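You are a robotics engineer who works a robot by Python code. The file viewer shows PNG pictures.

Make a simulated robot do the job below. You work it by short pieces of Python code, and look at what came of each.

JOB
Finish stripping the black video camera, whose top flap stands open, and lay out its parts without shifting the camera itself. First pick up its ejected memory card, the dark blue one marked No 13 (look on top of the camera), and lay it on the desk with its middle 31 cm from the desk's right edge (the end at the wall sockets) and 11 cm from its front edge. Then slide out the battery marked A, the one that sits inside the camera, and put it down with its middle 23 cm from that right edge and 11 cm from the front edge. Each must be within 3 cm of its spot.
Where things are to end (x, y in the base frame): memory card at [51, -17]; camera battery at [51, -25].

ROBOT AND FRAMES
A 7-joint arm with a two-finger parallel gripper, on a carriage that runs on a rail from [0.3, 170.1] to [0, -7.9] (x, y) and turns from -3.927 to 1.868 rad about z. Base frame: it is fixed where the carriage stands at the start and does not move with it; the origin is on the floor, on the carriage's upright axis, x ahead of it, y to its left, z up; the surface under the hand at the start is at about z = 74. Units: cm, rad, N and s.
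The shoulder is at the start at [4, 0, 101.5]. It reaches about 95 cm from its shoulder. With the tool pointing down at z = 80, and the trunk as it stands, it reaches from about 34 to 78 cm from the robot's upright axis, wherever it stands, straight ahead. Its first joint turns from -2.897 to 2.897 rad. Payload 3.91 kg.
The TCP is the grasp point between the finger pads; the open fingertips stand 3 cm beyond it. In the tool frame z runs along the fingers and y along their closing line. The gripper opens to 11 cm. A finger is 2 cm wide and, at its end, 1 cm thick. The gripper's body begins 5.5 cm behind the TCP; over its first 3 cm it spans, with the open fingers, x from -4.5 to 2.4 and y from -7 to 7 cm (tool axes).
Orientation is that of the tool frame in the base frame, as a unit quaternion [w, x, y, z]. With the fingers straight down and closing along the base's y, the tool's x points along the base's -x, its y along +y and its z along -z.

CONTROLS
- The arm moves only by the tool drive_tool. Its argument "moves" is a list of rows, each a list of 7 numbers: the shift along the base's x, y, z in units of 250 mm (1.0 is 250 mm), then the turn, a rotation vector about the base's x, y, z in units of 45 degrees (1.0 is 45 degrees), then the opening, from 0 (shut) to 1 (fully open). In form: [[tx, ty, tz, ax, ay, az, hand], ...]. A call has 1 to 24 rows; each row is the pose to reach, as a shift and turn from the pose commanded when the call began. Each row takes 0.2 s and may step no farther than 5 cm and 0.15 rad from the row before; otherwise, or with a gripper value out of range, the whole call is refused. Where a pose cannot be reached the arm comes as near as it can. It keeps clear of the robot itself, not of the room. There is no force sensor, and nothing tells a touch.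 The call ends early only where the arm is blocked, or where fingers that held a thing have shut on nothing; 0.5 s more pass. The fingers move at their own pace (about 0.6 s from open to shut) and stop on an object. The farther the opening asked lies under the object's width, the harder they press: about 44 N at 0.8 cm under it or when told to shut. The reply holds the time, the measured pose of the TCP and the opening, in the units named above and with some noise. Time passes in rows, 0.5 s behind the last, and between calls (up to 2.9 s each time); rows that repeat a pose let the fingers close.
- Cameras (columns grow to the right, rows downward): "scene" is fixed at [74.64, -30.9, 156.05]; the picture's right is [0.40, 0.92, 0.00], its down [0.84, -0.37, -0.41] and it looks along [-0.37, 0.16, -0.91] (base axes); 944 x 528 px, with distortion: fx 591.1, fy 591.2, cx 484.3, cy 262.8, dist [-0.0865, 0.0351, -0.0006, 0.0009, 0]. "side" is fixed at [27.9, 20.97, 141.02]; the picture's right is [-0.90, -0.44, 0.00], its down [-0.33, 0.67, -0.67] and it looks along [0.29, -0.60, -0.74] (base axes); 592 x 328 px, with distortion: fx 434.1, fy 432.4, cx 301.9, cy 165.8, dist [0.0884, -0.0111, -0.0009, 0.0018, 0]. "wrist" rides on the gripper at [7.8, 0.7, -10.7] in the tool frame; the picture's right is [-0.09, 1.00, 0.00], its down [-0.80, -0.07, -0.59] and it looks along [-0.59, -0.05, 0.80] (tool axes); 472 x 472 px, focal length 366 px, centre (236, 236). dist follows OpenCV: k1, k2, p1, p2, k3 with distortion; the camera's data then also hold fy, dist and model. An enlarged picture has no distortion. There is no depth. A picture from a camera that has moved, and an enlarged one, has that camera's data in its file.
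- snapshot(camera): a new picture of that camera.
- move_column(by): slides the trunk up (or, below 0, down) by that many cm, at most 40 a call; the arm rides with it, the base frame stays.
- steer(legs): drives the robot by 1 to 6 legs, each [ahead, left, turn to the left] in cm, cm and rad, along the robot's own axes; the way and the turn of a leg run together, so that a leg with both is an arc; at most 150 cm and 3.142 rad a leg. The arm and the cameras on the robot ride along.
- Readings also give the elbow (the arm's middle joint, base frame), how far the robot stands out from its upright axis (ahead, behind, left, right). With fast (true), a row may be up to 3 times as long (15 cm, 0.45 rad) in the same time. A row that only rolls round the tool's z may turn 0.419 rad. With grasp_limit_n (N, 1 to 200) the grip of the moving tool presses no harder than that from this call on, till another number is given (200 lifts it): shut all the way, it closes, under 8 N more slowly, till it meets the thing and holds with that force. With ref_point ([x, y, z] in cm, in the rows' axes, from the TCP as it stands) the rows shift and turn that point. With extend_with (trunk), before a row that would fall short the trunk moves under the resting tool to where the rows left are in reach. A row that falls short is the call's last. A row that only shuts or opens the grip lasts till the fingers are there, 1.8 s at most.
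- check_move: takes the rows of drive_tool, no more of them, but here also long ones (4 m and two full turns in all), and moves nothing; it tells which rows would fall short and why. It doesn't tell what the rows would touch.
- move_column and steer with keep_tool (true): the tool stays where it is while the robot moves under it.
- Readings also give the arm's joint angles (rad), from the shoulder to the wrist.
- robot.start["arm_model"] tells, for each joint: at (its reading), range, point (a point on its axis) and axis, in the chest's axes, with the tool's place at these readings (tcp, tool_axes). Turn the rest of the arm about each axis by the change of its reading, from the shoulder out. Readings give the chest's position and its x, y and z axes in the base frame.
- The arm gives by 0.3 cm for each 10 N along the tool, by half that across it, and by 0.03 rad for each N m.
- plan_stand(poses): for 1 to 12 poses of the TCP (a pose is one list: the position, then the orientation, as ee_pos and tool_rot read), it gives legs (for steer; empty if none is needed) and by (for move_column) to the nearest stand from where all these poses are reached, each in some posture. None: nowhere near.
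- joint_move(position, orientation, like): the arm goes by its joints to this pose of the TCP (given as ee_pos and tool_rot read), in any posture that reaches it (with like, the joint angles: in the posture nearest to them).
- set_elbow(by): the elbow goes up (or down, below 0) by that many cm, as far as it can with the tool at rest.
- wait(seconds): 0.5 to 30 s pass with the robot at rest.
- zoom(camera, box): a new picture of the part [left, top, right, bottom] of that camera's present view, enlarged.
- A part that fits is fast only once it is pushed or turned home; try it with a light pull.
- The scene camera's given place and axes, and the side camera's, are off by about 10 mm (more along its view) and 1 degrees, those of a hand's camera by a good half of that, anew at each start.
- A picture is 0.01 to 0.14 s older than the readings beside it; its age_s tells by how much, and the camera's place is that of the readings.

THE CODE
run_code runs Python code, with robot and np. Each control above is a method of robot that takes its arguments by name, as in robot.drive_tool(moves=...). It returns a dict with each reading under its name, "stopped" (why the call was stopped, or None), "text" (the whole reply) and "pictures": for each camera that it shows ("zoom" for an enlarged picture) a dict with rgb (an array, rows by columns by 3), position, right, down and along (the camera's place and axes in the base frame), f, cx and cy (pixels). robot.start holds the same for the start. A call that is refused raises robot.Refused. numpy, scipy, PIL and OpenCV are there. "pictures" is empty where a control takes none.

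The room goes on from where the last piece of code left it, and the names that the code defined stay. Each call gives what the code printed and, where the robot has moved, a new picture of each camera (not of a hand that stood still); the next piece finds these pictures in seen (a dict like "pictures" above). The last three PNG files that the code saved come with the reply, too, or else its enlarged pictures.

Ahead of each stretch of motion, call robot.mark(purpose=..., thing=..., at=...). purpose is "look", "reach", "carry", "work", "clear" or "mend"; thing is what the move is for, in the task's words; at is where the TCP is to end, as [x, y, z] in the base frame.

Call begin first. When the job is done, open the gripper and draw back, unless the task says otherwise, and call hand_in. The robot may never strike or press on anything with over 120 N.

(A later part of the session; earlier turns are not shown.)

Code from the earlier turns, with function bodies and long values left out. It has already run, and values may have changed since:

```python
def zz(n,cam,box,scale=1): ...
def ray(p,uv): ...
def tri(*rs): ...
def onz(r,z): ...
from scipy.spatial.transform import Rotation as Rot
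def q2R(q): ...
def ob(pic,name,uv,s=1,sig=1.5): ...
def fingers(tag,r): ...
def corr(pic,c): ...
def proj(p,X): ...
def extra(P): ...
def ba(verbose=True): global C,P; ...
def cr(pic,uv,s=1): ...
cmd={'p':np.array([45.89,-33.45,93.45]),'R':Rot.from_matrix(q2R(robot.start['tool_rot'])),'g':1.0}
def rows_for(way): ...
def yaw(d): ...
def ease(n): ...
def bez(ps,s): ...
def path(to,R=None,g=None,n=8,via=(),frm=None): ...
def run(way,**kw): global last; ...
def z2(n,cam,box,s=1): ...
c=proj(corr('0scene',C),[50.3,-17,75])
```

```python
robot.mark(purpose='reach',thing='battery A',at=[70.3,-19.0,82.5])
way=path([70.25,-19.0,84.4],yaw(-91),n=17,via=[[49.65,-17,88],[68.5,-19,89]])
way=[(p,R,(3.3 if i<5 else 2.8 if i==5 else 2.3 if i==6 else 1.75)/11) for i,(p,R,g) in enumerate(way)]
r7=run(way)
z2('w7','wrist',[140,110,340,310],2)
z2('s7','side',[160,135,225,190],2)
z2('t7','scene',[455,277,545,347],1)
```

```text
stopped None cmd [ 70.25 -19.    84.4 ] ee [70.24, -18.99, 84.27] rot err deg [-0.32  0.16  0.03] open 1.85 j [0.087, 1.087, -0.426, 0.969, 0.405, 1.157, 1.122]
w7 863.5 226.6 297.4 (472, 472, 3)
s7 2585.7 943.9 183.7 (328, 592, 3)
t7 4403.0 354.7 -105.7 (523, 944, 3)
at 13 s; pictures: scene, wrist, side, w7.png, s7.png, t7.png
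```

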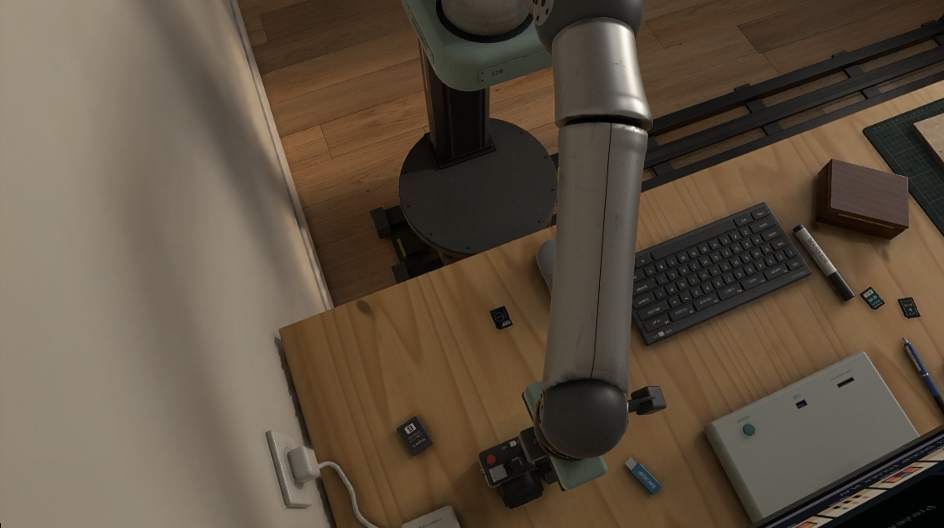

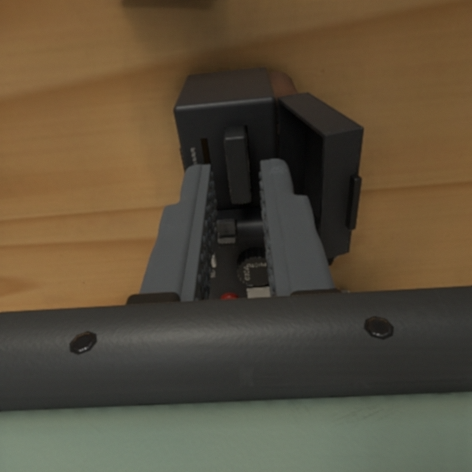

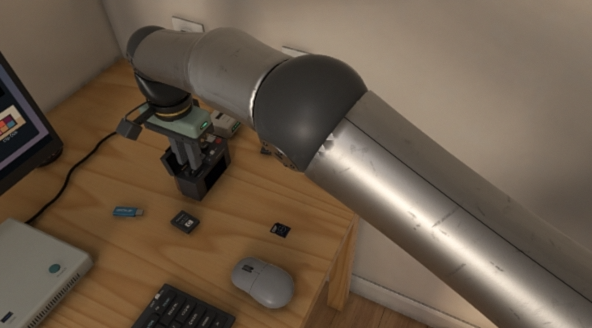

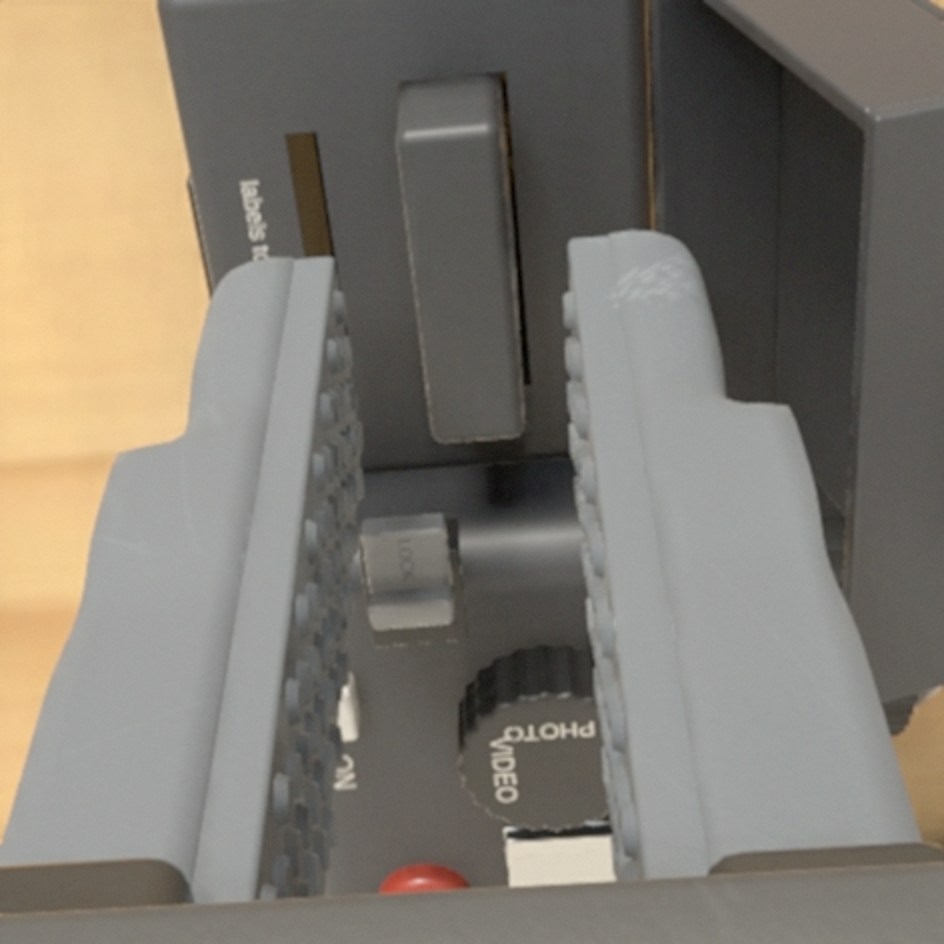

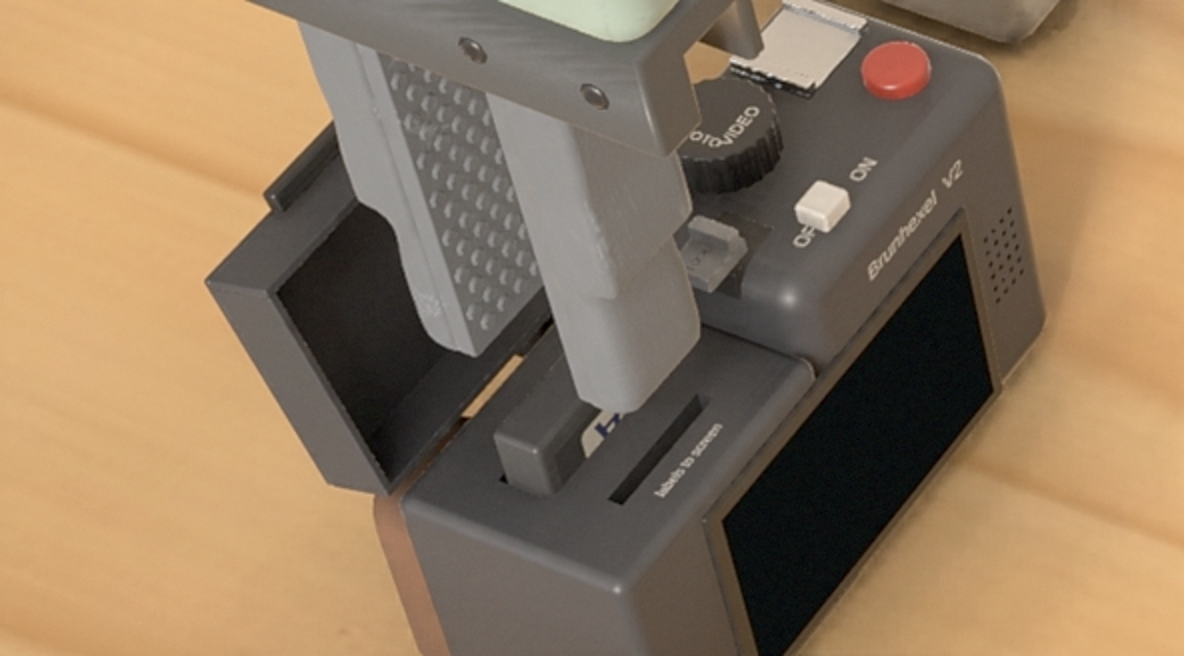

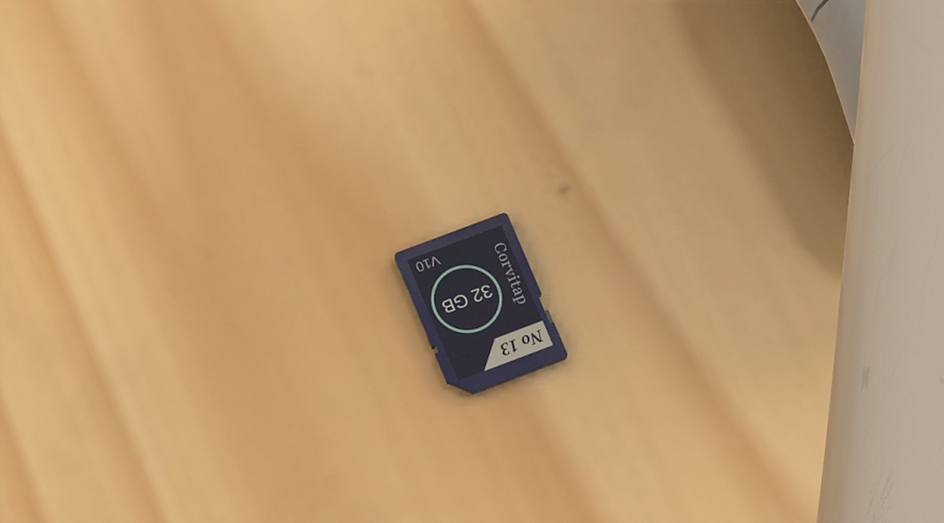

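```python
print('card',onz(cr('t7',(480,304)),74.0))
Rn,e=tri(cr('w7',(567,238),2),cr('s7',(474,358),2)); print('Rn',Rn,e)
Ln=onz(cr('w7',(335,256),2),Rn[2]); print('Ln',Ln,'mid',(Ln+Rn)/2)
print('far',onz(cr('w7',(358,490),2),Rn[2]),onz(cr('w7',(576,474),2),Rn[2]))
b1,e=tri(cr('w7',(405,135),2),cr('s7',(536,449),2)); print(b1,e)
for u in [(396,137),(499,130),(430,440),(525,433)]: print(onz(cr('w7',u,2),b1[2]-0.05))
print('card slot',tri(cr('w7',(285,134),2),cr('s7',(623,505),2)),tri(cr('w7',(316,132),2),cr('s7',(608,499),2)))
print('flap',tri(cr('w7',(864,125),2),cr('s7',(275,289),2)), onz(cr('w7',(843,590),2),83.35))
print('hinge',onz(cr('w7',(658,200),2),79.3))
```

```text
card [ 50.86 -17.07  74.  ]
Rn [ 71.17 -17.85  81.39] [0.04, 0.04]
Ln [ 69.25 -17.77  81.39] mid [ 70.21 -17.81  81.39]
far [ 69.13 -20.1   81.39] [ 71.12 -20.13  81.39]
[ 69.86 -17.26  80.44] [0.08, 0.08]
[ 69.81 -17.2   80.39]
[ 70.69 -17.23  80.39]
[ 69.76 -20.26  80.39]
[ 70.68 -20.27  80.39]
card slot (array([ 68.69, -17.57,  79.36]), [0.08, 0.08]) (array([ 68.98, -17.58,  79.35]), [0.08, 0.08])
flap (array([ 73.09, -16.19,  83.68]), [0.08, 0.08]) [ 73.17 -20.19  83.35]
hinge [ 72.11 -18.51  79.3 ]
at 13 s; pictures: none, as the robot has not moved
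```

```python
robot.mark(purpose='reach',thing='battery A',at=[70.3,-18.9,82.5])
r8=run(path(cmd['p']+[0.07,0.12,-1.8],yaw(-90.5),n=4))
z2('w8','wrist',[160,120,320,280],2)
z2('s8','side',[165,145,220,190],2)
```

```text
stopped None cmd [ 70.32 -18.88  82.6 ] ee [70.27, -18.72, 82.48] rot err deg [ 0.16 -0.16  0.01] open 1.85 j [0.094, 1.108, -0.412, 0.974, 0.412, 1.127, 1.108]
w8 1079.4 224.2 342.2 (472, 472, 3)
s8 3163.9 1089.1 151.4 (328, 592, 3)
at 15 s; pictures: scene, wrist, side, w8.png, s8.png
```

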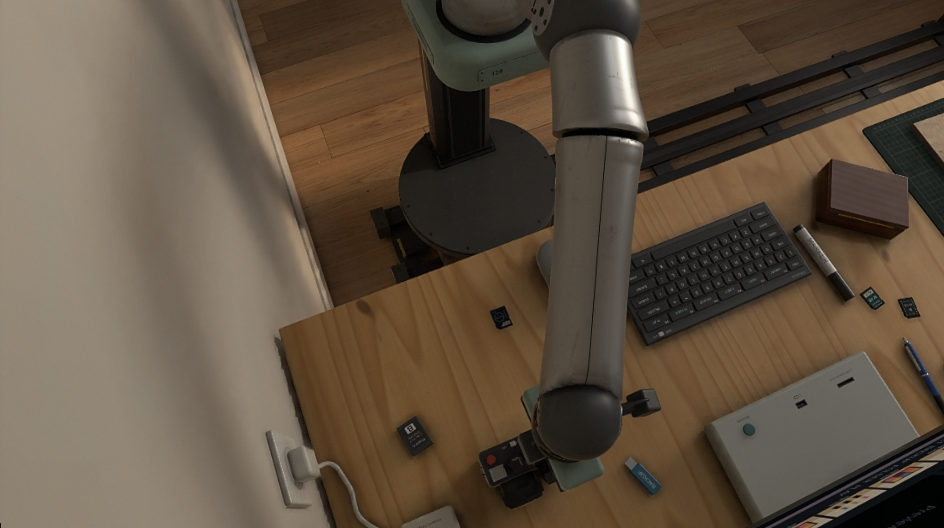

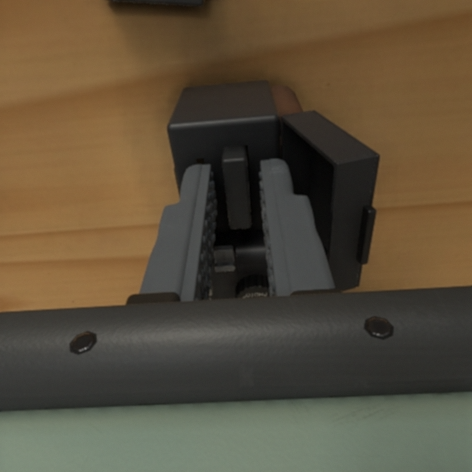

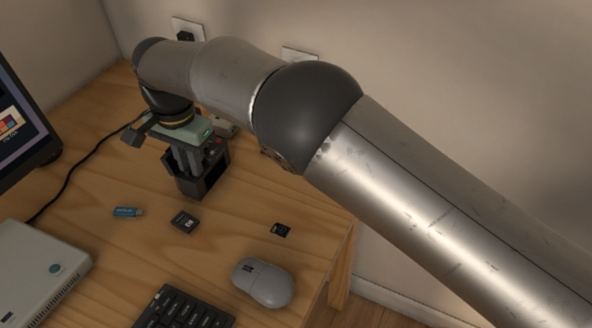

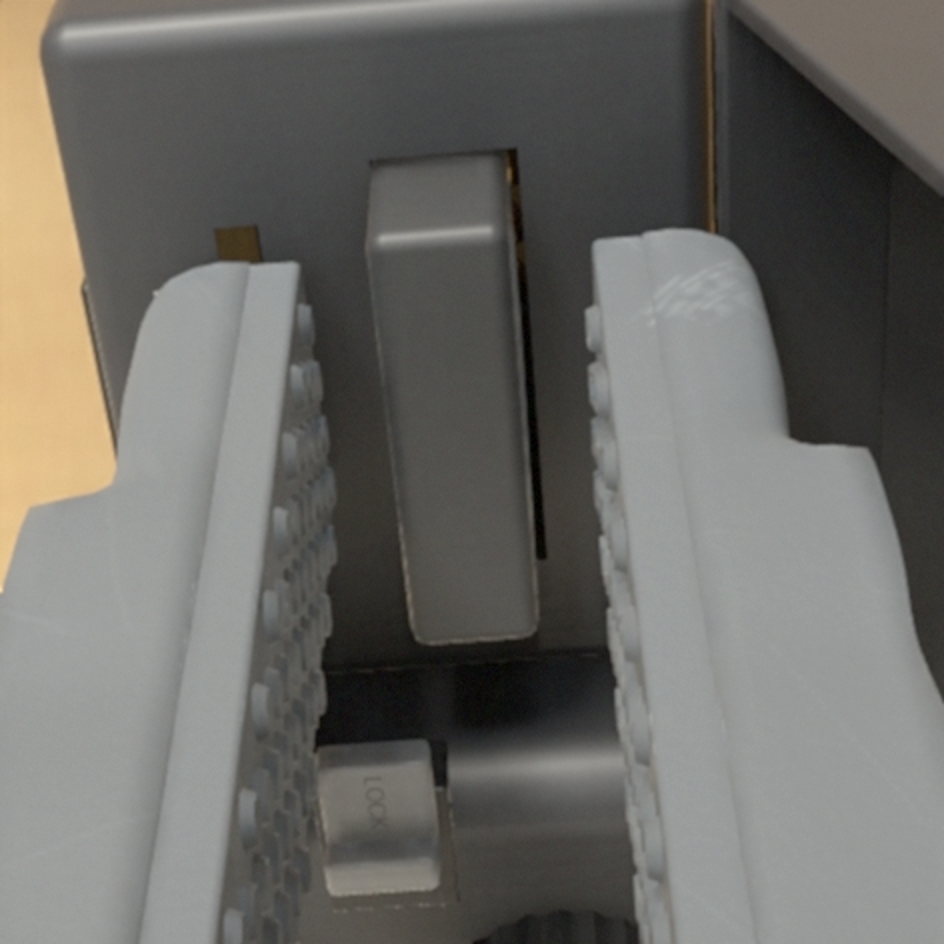

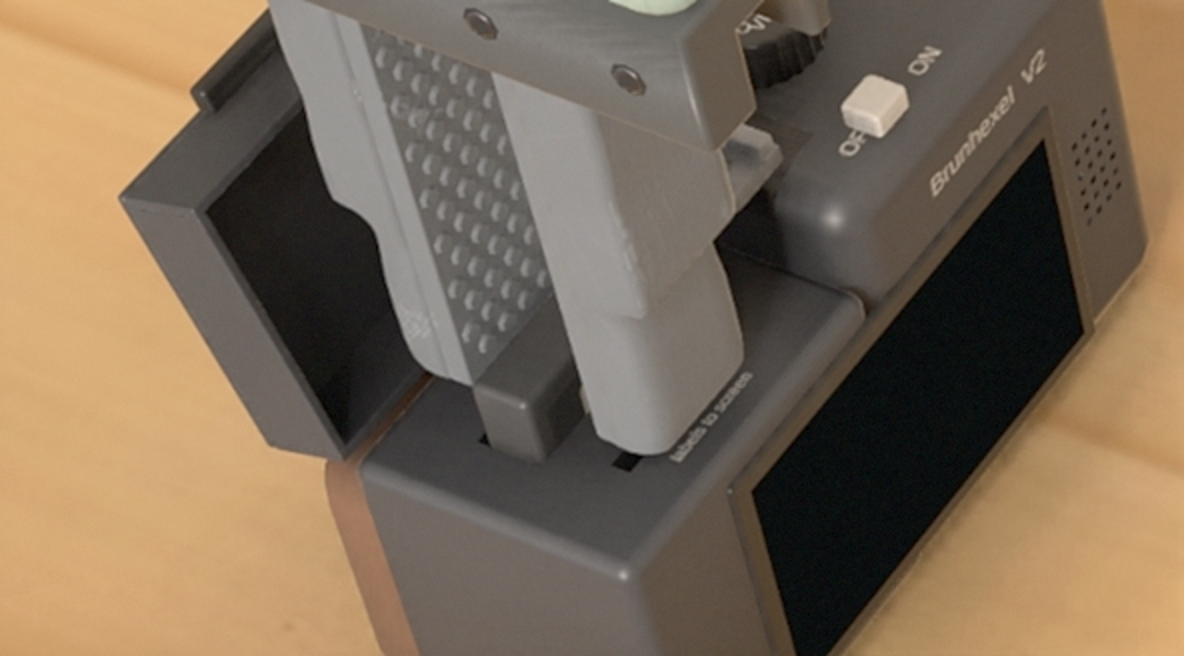

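```python
r9=run([(cmd['p'],cmd['R'],0.0)],grasp_limit_n=22)
z2('w9','wrist',[160,120,320,280],2)
robot.mark(purpose='work',thing='battery A',at=[70.3,-18.85,87.5])
r10=run(path(cmd['p']+[0,0,1.0],n=5))
z2('w10','wrist',[160,120,320,280],2)
z2('s10','side',[165,135,230,200],2)
```

```text
stopped None cmd [ 70.32 -18.88  82.6 ] ee [70.19, -18.88, 82.44] rot err deg [-0.32  0.    0.1 ] open 0.81 j [0.087, 1.108, -0.417, 0.979, 0.407, 1.124, 1.11]
w9 1079.4 224.2 342.2 (472, 472, 3)
stopped None cmd [ 70.32 -18.88  83.6 ] ee [70.2, -18.87, 83.6] rot err deg [-0.32  0.    0.1 ] open 0.81 j [0.089, 1.093, -0.419, 0.977, 0.403, 1.14, 1.112]
w10 1079.4 224.2 342.2 (472, 472, 3)
s10 2188.9 819.6 155.5 (328, 592, 3)
at 17 s; pictures: scene, wrist, side, w9.png, w10.png, s10.png
```

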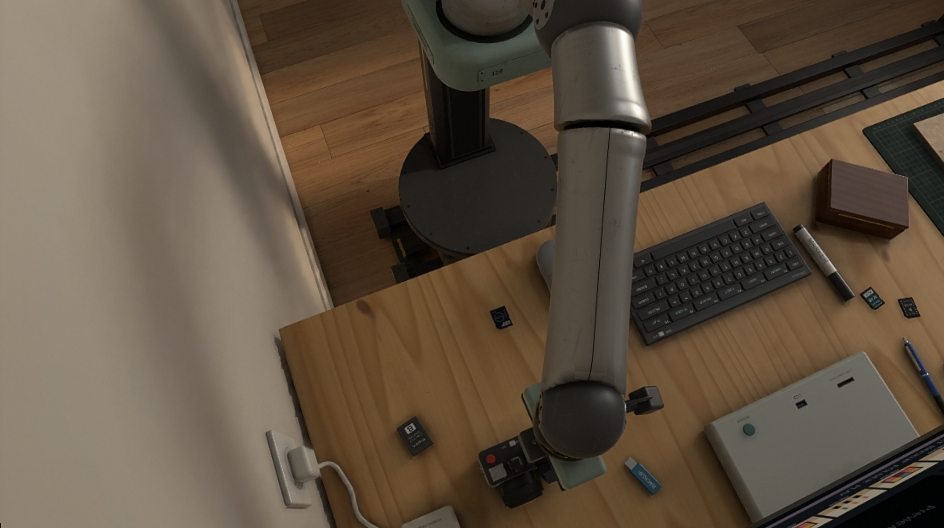

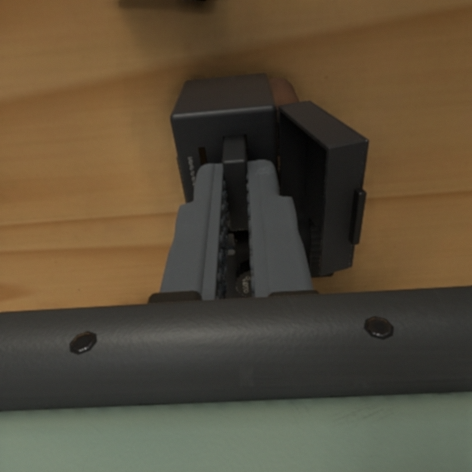

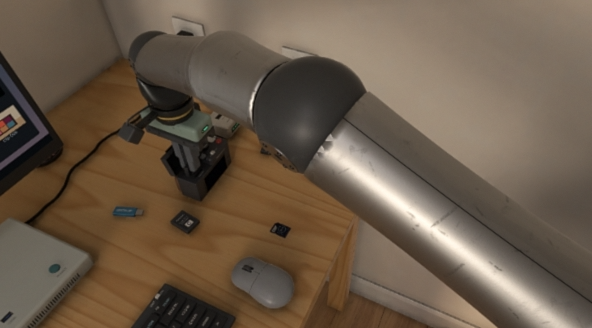

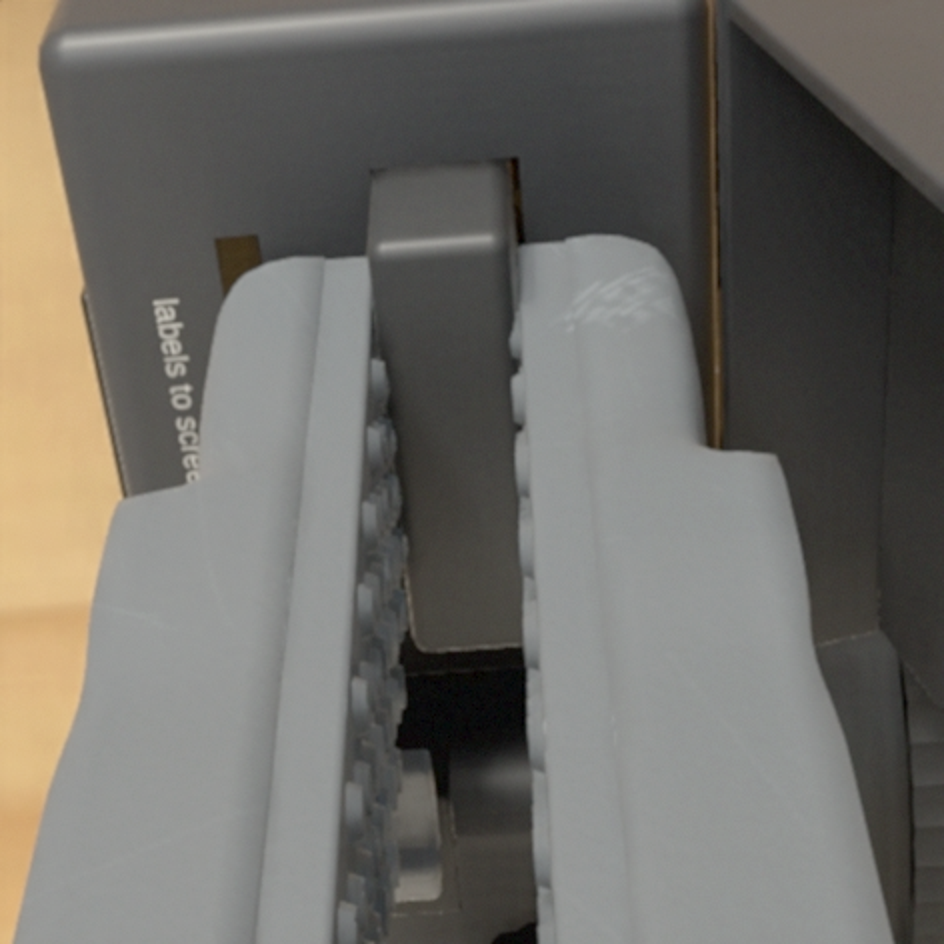

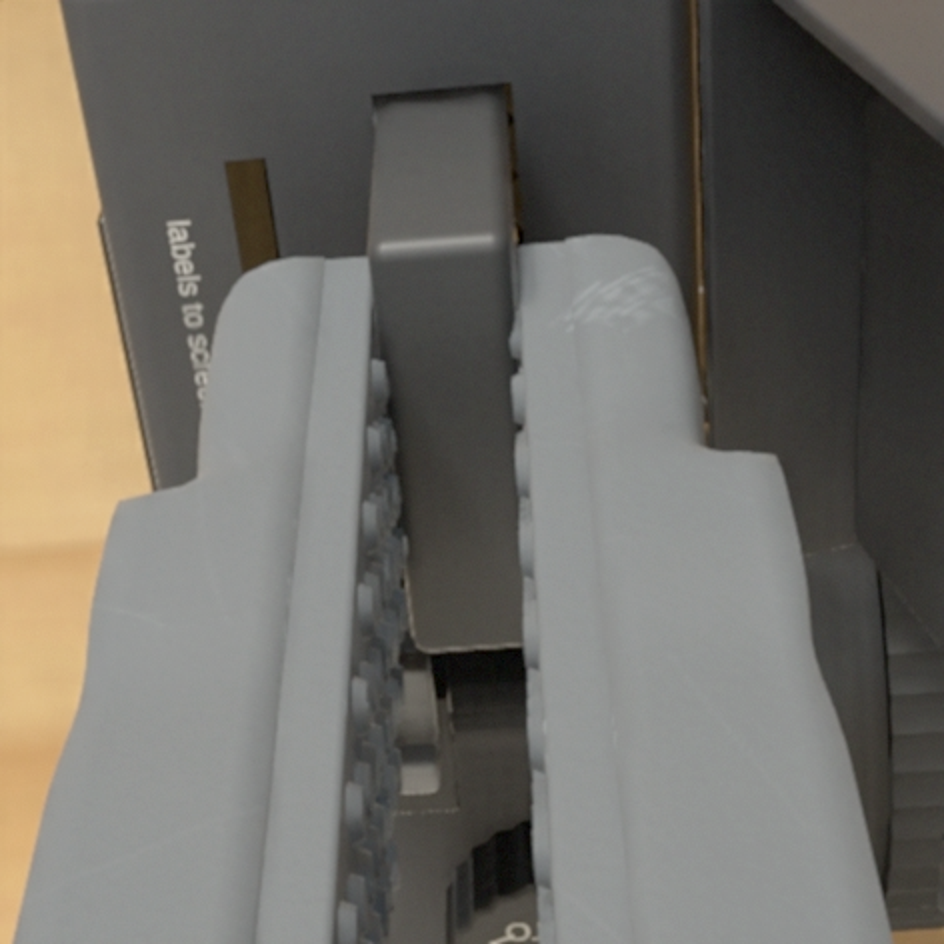

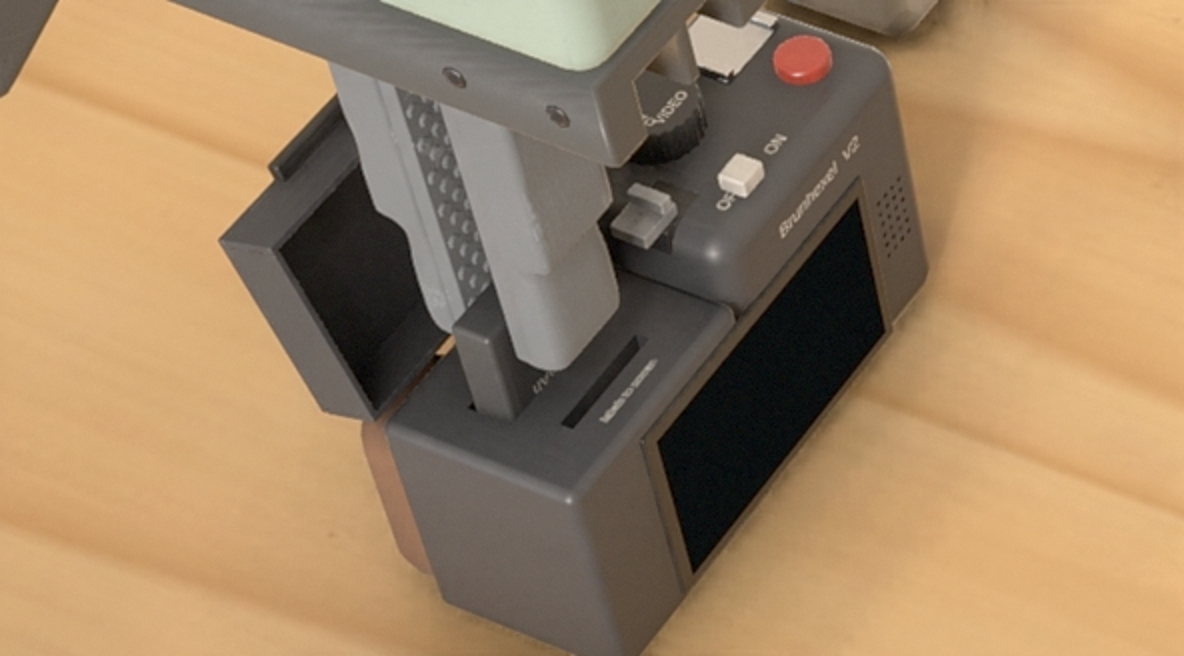

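```python
robot.mark(purpose='work',thing='battery A',at=[70.3,-18.85,87.0])
p=cmd['p'].copy()
r11=run(path(p+[0.07,0,3.5],n=8,via=[p+[0.07,0,1.2]]))
z2('w11','wrist',[160,60,320,220],2)
z2('s11','side',[165,135,230,200],2)
```

```text
stopped None cmd [ 70.39 -18.88  87.1 ] ee [70.38, -18.85, 87.19] rot err deg [-0.32  0.    0.1 ] open 0.81 j [0.087, 1.052, -0.428, 0.955, 0.391, 1.201, 1.122]
w11 1079.4 224.2 519.2 (472, 472, 3)
s11 2188.9 819.6 155.5 (328, 592, 3)
at 19 s; pictures: scene, wrist, side, w11.png, s11.png
```

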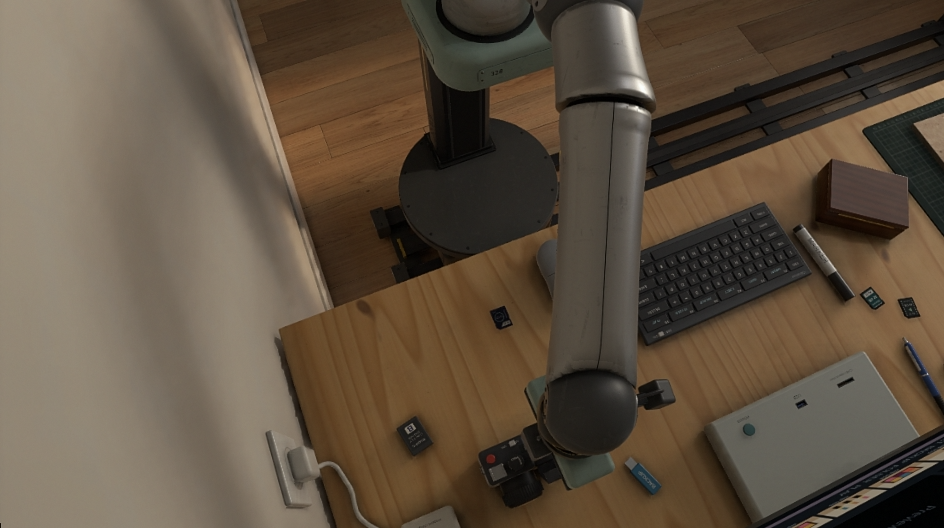

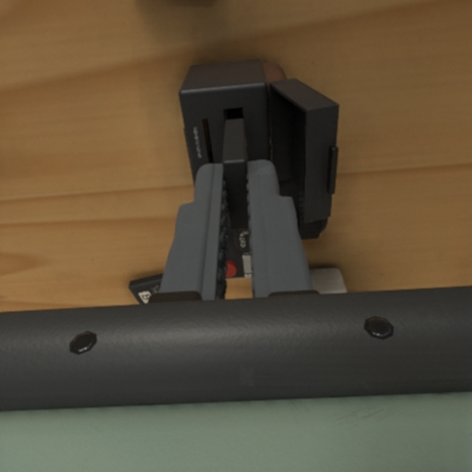

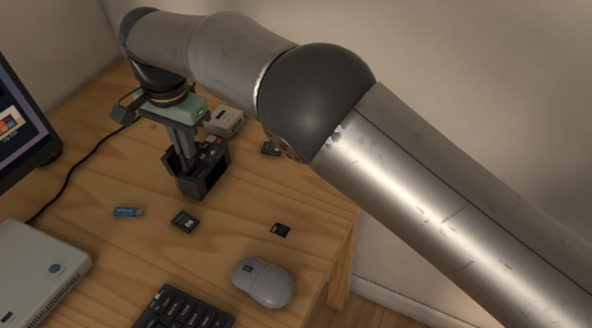

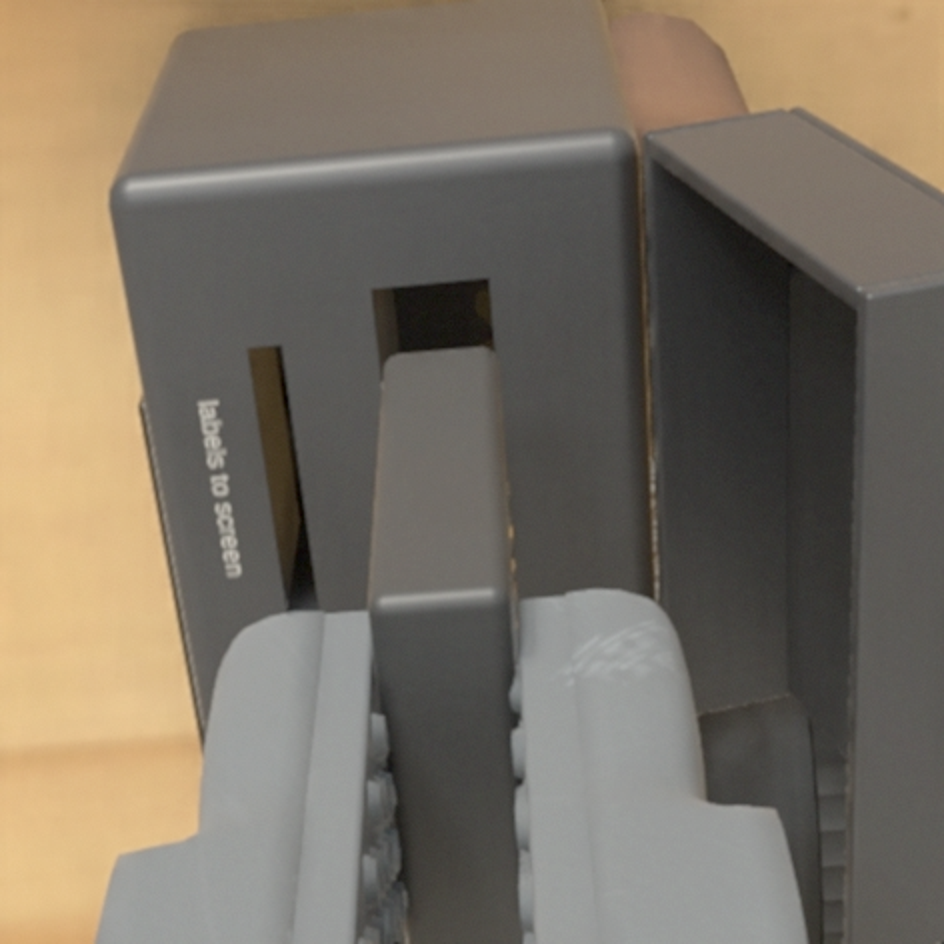

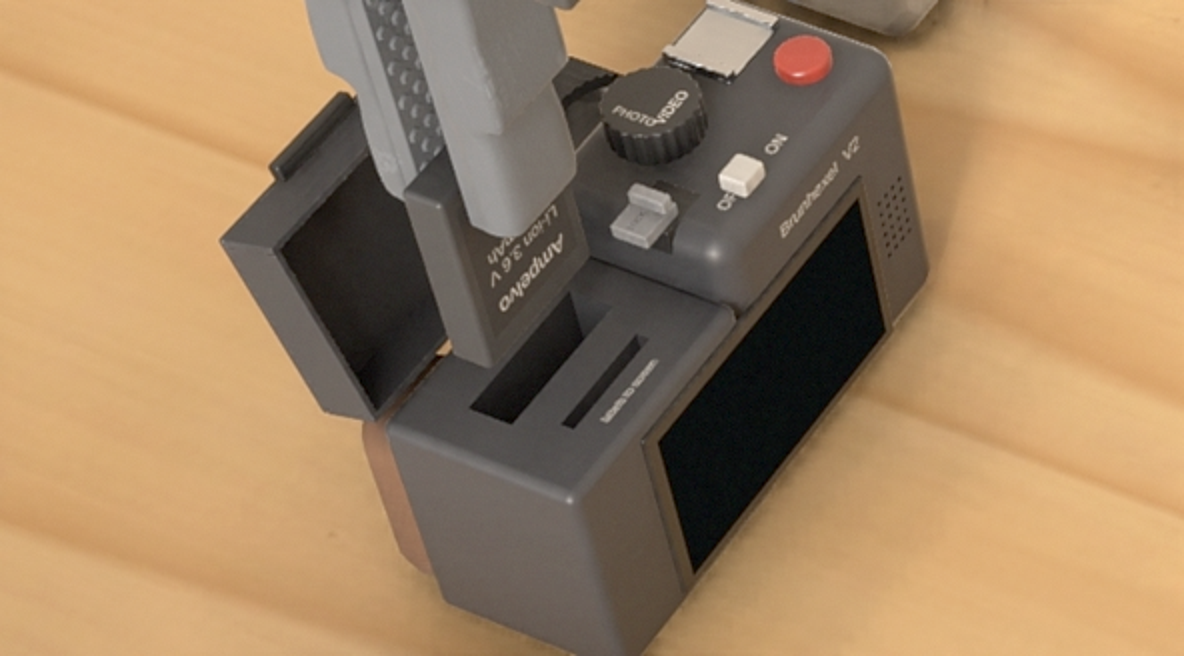

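```python
print('bottom',tri(cr('w11',(384,354),2),cr('s11',(491,369),2)),'top',tri(cr('w11',(380,603),2),cr('s11',(438,204),2)))
robot.mark(purpose='carry',thing='battery A',at=[51,-25,80.25])
r12=run(path([50.95,-25.0,81.2],n=13,via=[[62,-18.9,89],[50.95,-25,87]]))
z2('w12','wrist',[120,20,360,260],2)
c=proj(corr('0side',C),[51,-25,76]); print(c)
z2('s12','side',[int(c[0]-28),int(c[1]-20),int(c[0]+28),int(c[1]+20)],2)
c=proj(corr('0scene',C),[51,-25,75]); print(c)
z2('t12','scene',[int(c[0]-45),int(c[1]-35),int(c[0]+45),int(c[1]+35)],1)
```

```text
bottom (array([ 69.87, -17.33,  80.75]), [0.02, 0.02]) top (array([ 69.95, -17.35,  85.1 ]), [0.01, 0.01])
stopped None cmd [ 50.95 -25.    81.2 ] ee [51.06, -24.9, 81.05] rot err deg [0.   0.32 0.18] open 0.81 j [0.175, 0.77, -0.422, 1.749, 0.442, 0.723, 0.749]
w12 719.6 228.1 424.8 (472, 472, 3)
[298.44 192.11]
s12 3551.4 327.8 -50.9 (328, 592, 3)
[450.57 336.98]
t12 4386.8 728.0 -283.8 (523, 944, 3)
at 22 s; pictures: scene, wrist, side, w12.png, s12.png, t12.png
```

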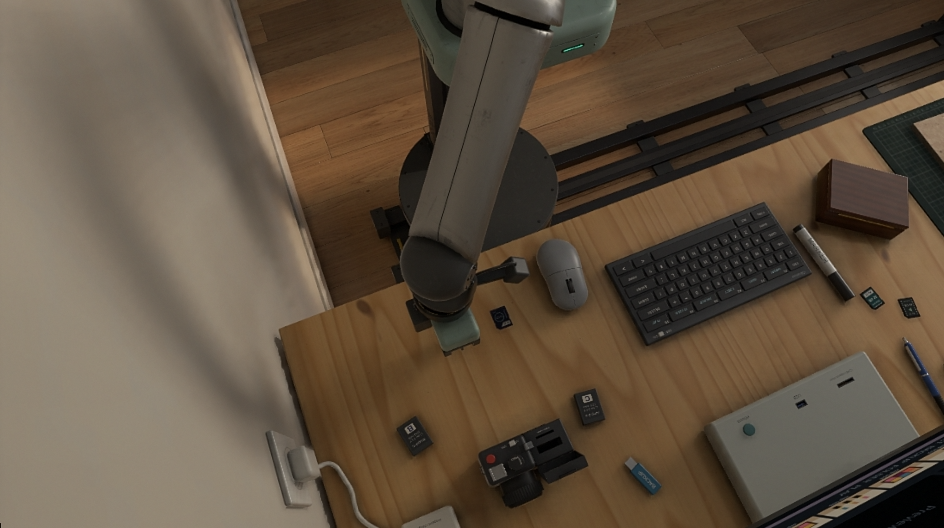

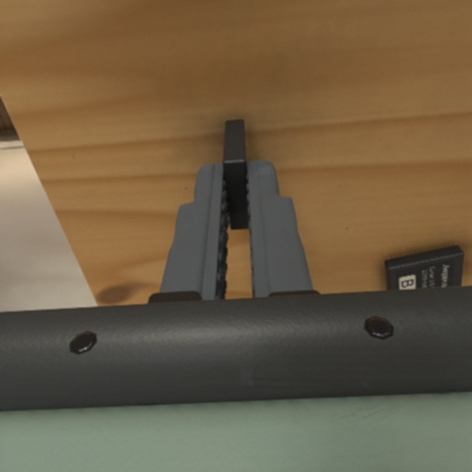

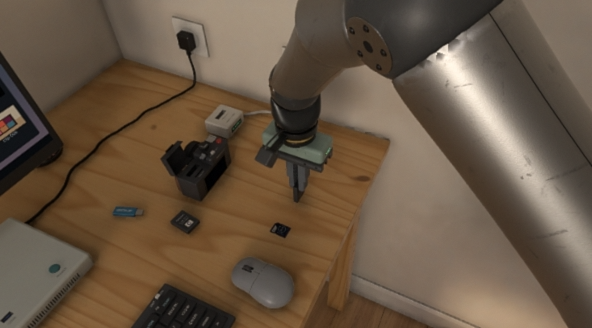

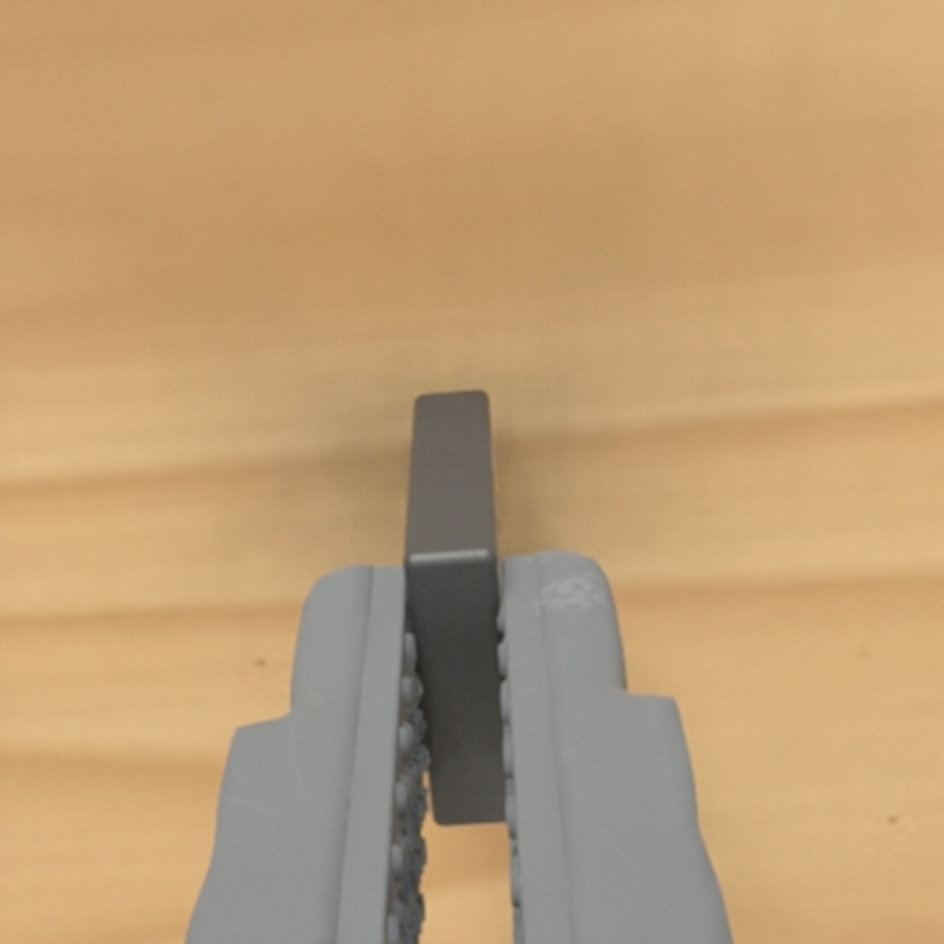

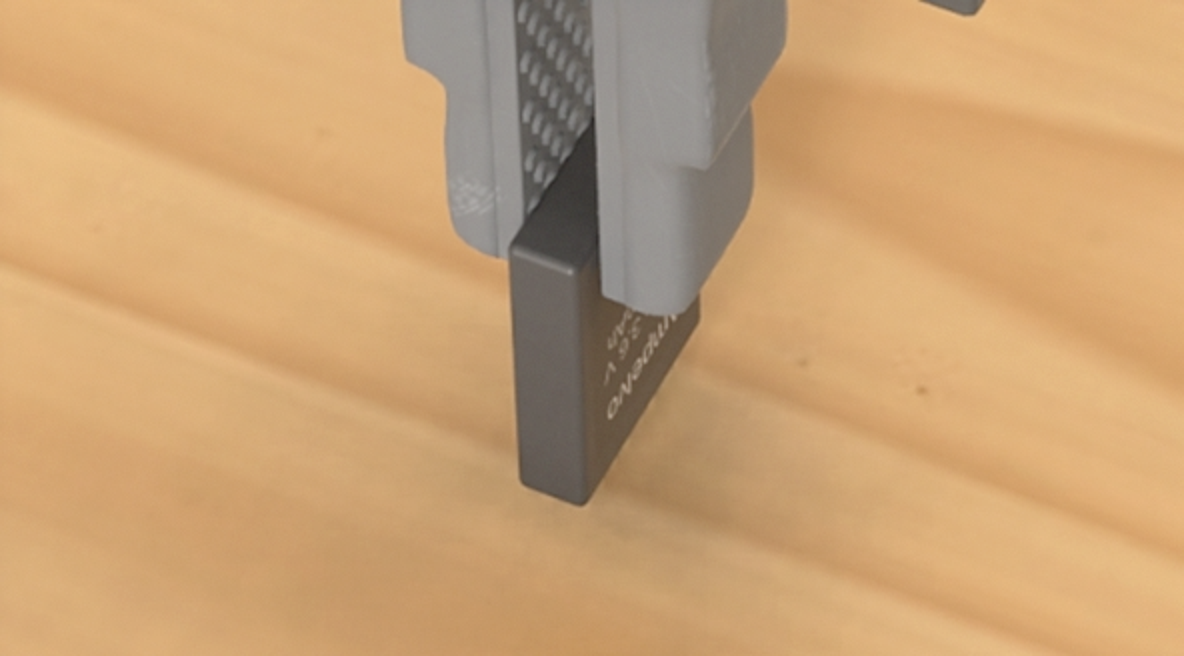

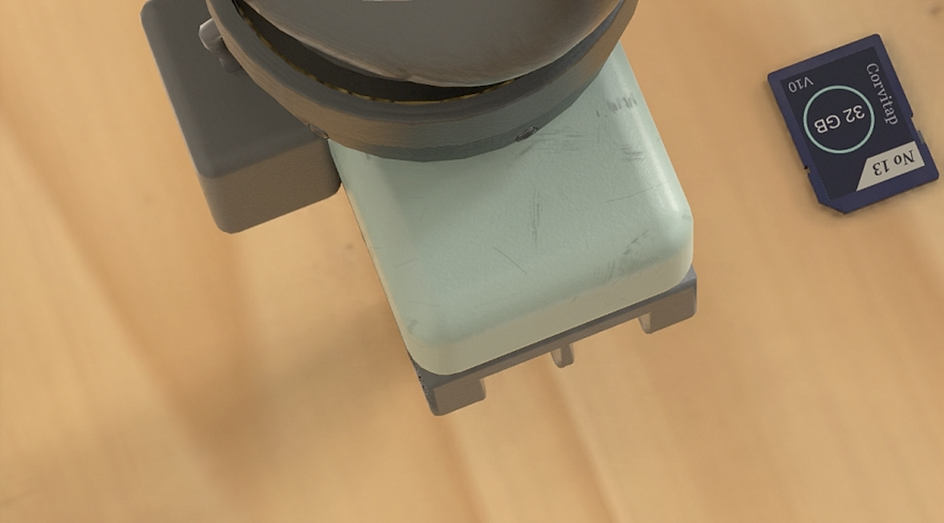

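```python
o,d=cr('s12',(585,508),2); print('side ray at y=-23.42',o+d*(-23.42-o[1])/d[1])
print('tri',tri(cr('w12',(414,395),2),cr('s12',(585,508),2)),'speck',tri(cr('w12',(261,662),2),cr('s12',(922,390),2)))
r13=run(path(cmd['p']+[0,0,-1.05],n=4))
z2('w13','wrist',[120,20,360,260],2)
z2('s13','side',[270,172,326,212],2)
```

```text
side ray at y=-23.42 [ 50.44 -23.42  74.8 ]
tri (array([ 50.43, -23.27,  74.94]), [0.06, 0.06]) speck (array([ 47.86, -27.14,  74.  ]), [0.09, 0.09])
stopped None cmd [ 50.95 -25.    80.15] ee [50.97, -24.91, 80.28] rot err deg [0.   0.32 0.18] open 0.81 j [0.178, 0.782, -0.415, 1.752, 0.449, 0.709, 0.745]
w13 719.6 228.1 424.8 (472, 472, 3)
s13 3551.4 327.8 -50.9 (328, 592, 3)
at 23 s; pictures: scene, wrist, side, w13.png, s13.png
```

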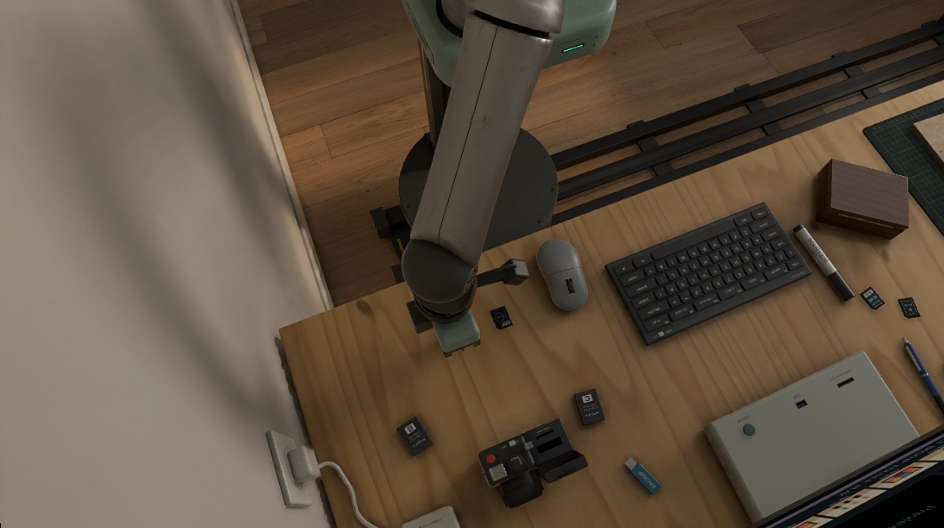

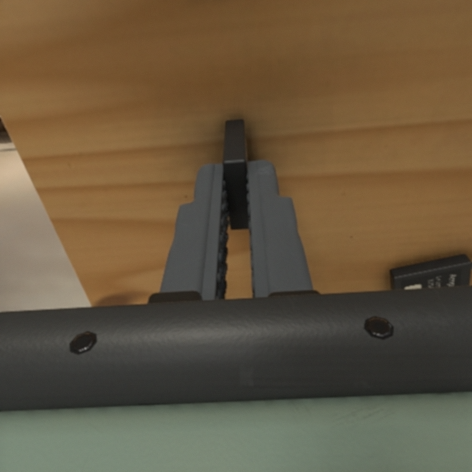

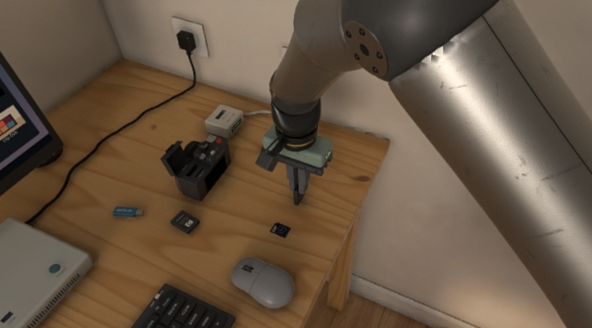

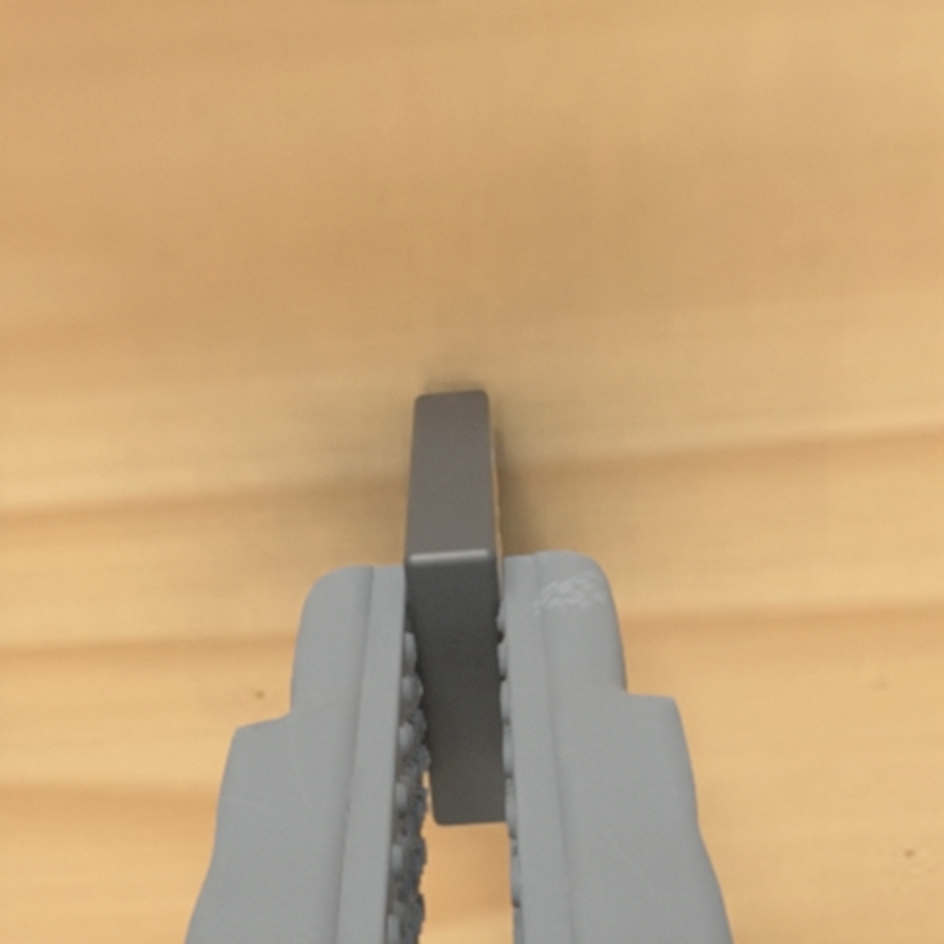

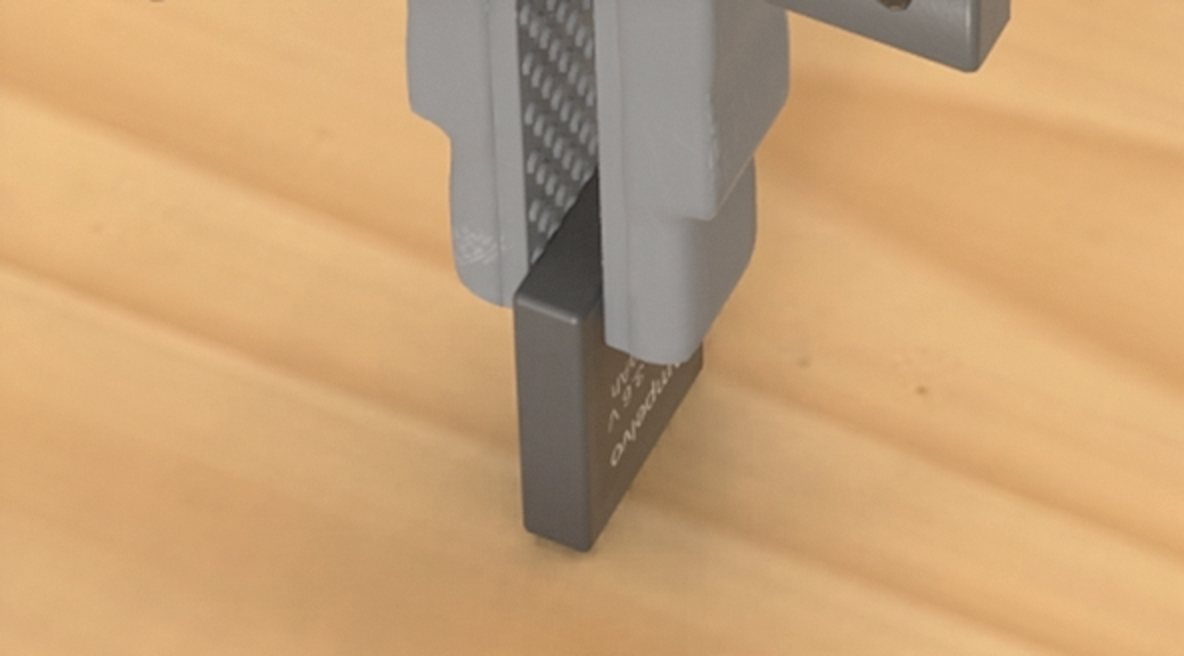

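```python
o,d=cr('s13',(589,553),2); print('side ray at y=-23.42',o+d*(-23.42-o[1])/d[1])
robot.mark(purpose='clear',thing='battery A',at=[49,-25,92])
r14=run([(cmd['p'],cmd['R'],3.0/11)])
z2('s14','side',[270,172,326,212],2)
```

```text
side ray at y=-23.42 [ 50.4  -23.42  73.95]
stopped None cmd [ 50.95 -25.    80.15] ee [50.9, -24.92, 80.28] rot err deg [-0.08  0.41  0.01] open 2.97 j [0.18, 0.784, -0.415, 1.752, 0.449, 0.707, 0.744]
s14 3551.4 327.8 -50.9 (328, 592, 3)
at 23 s; pictures: scene, wrist, side, s14.png
```

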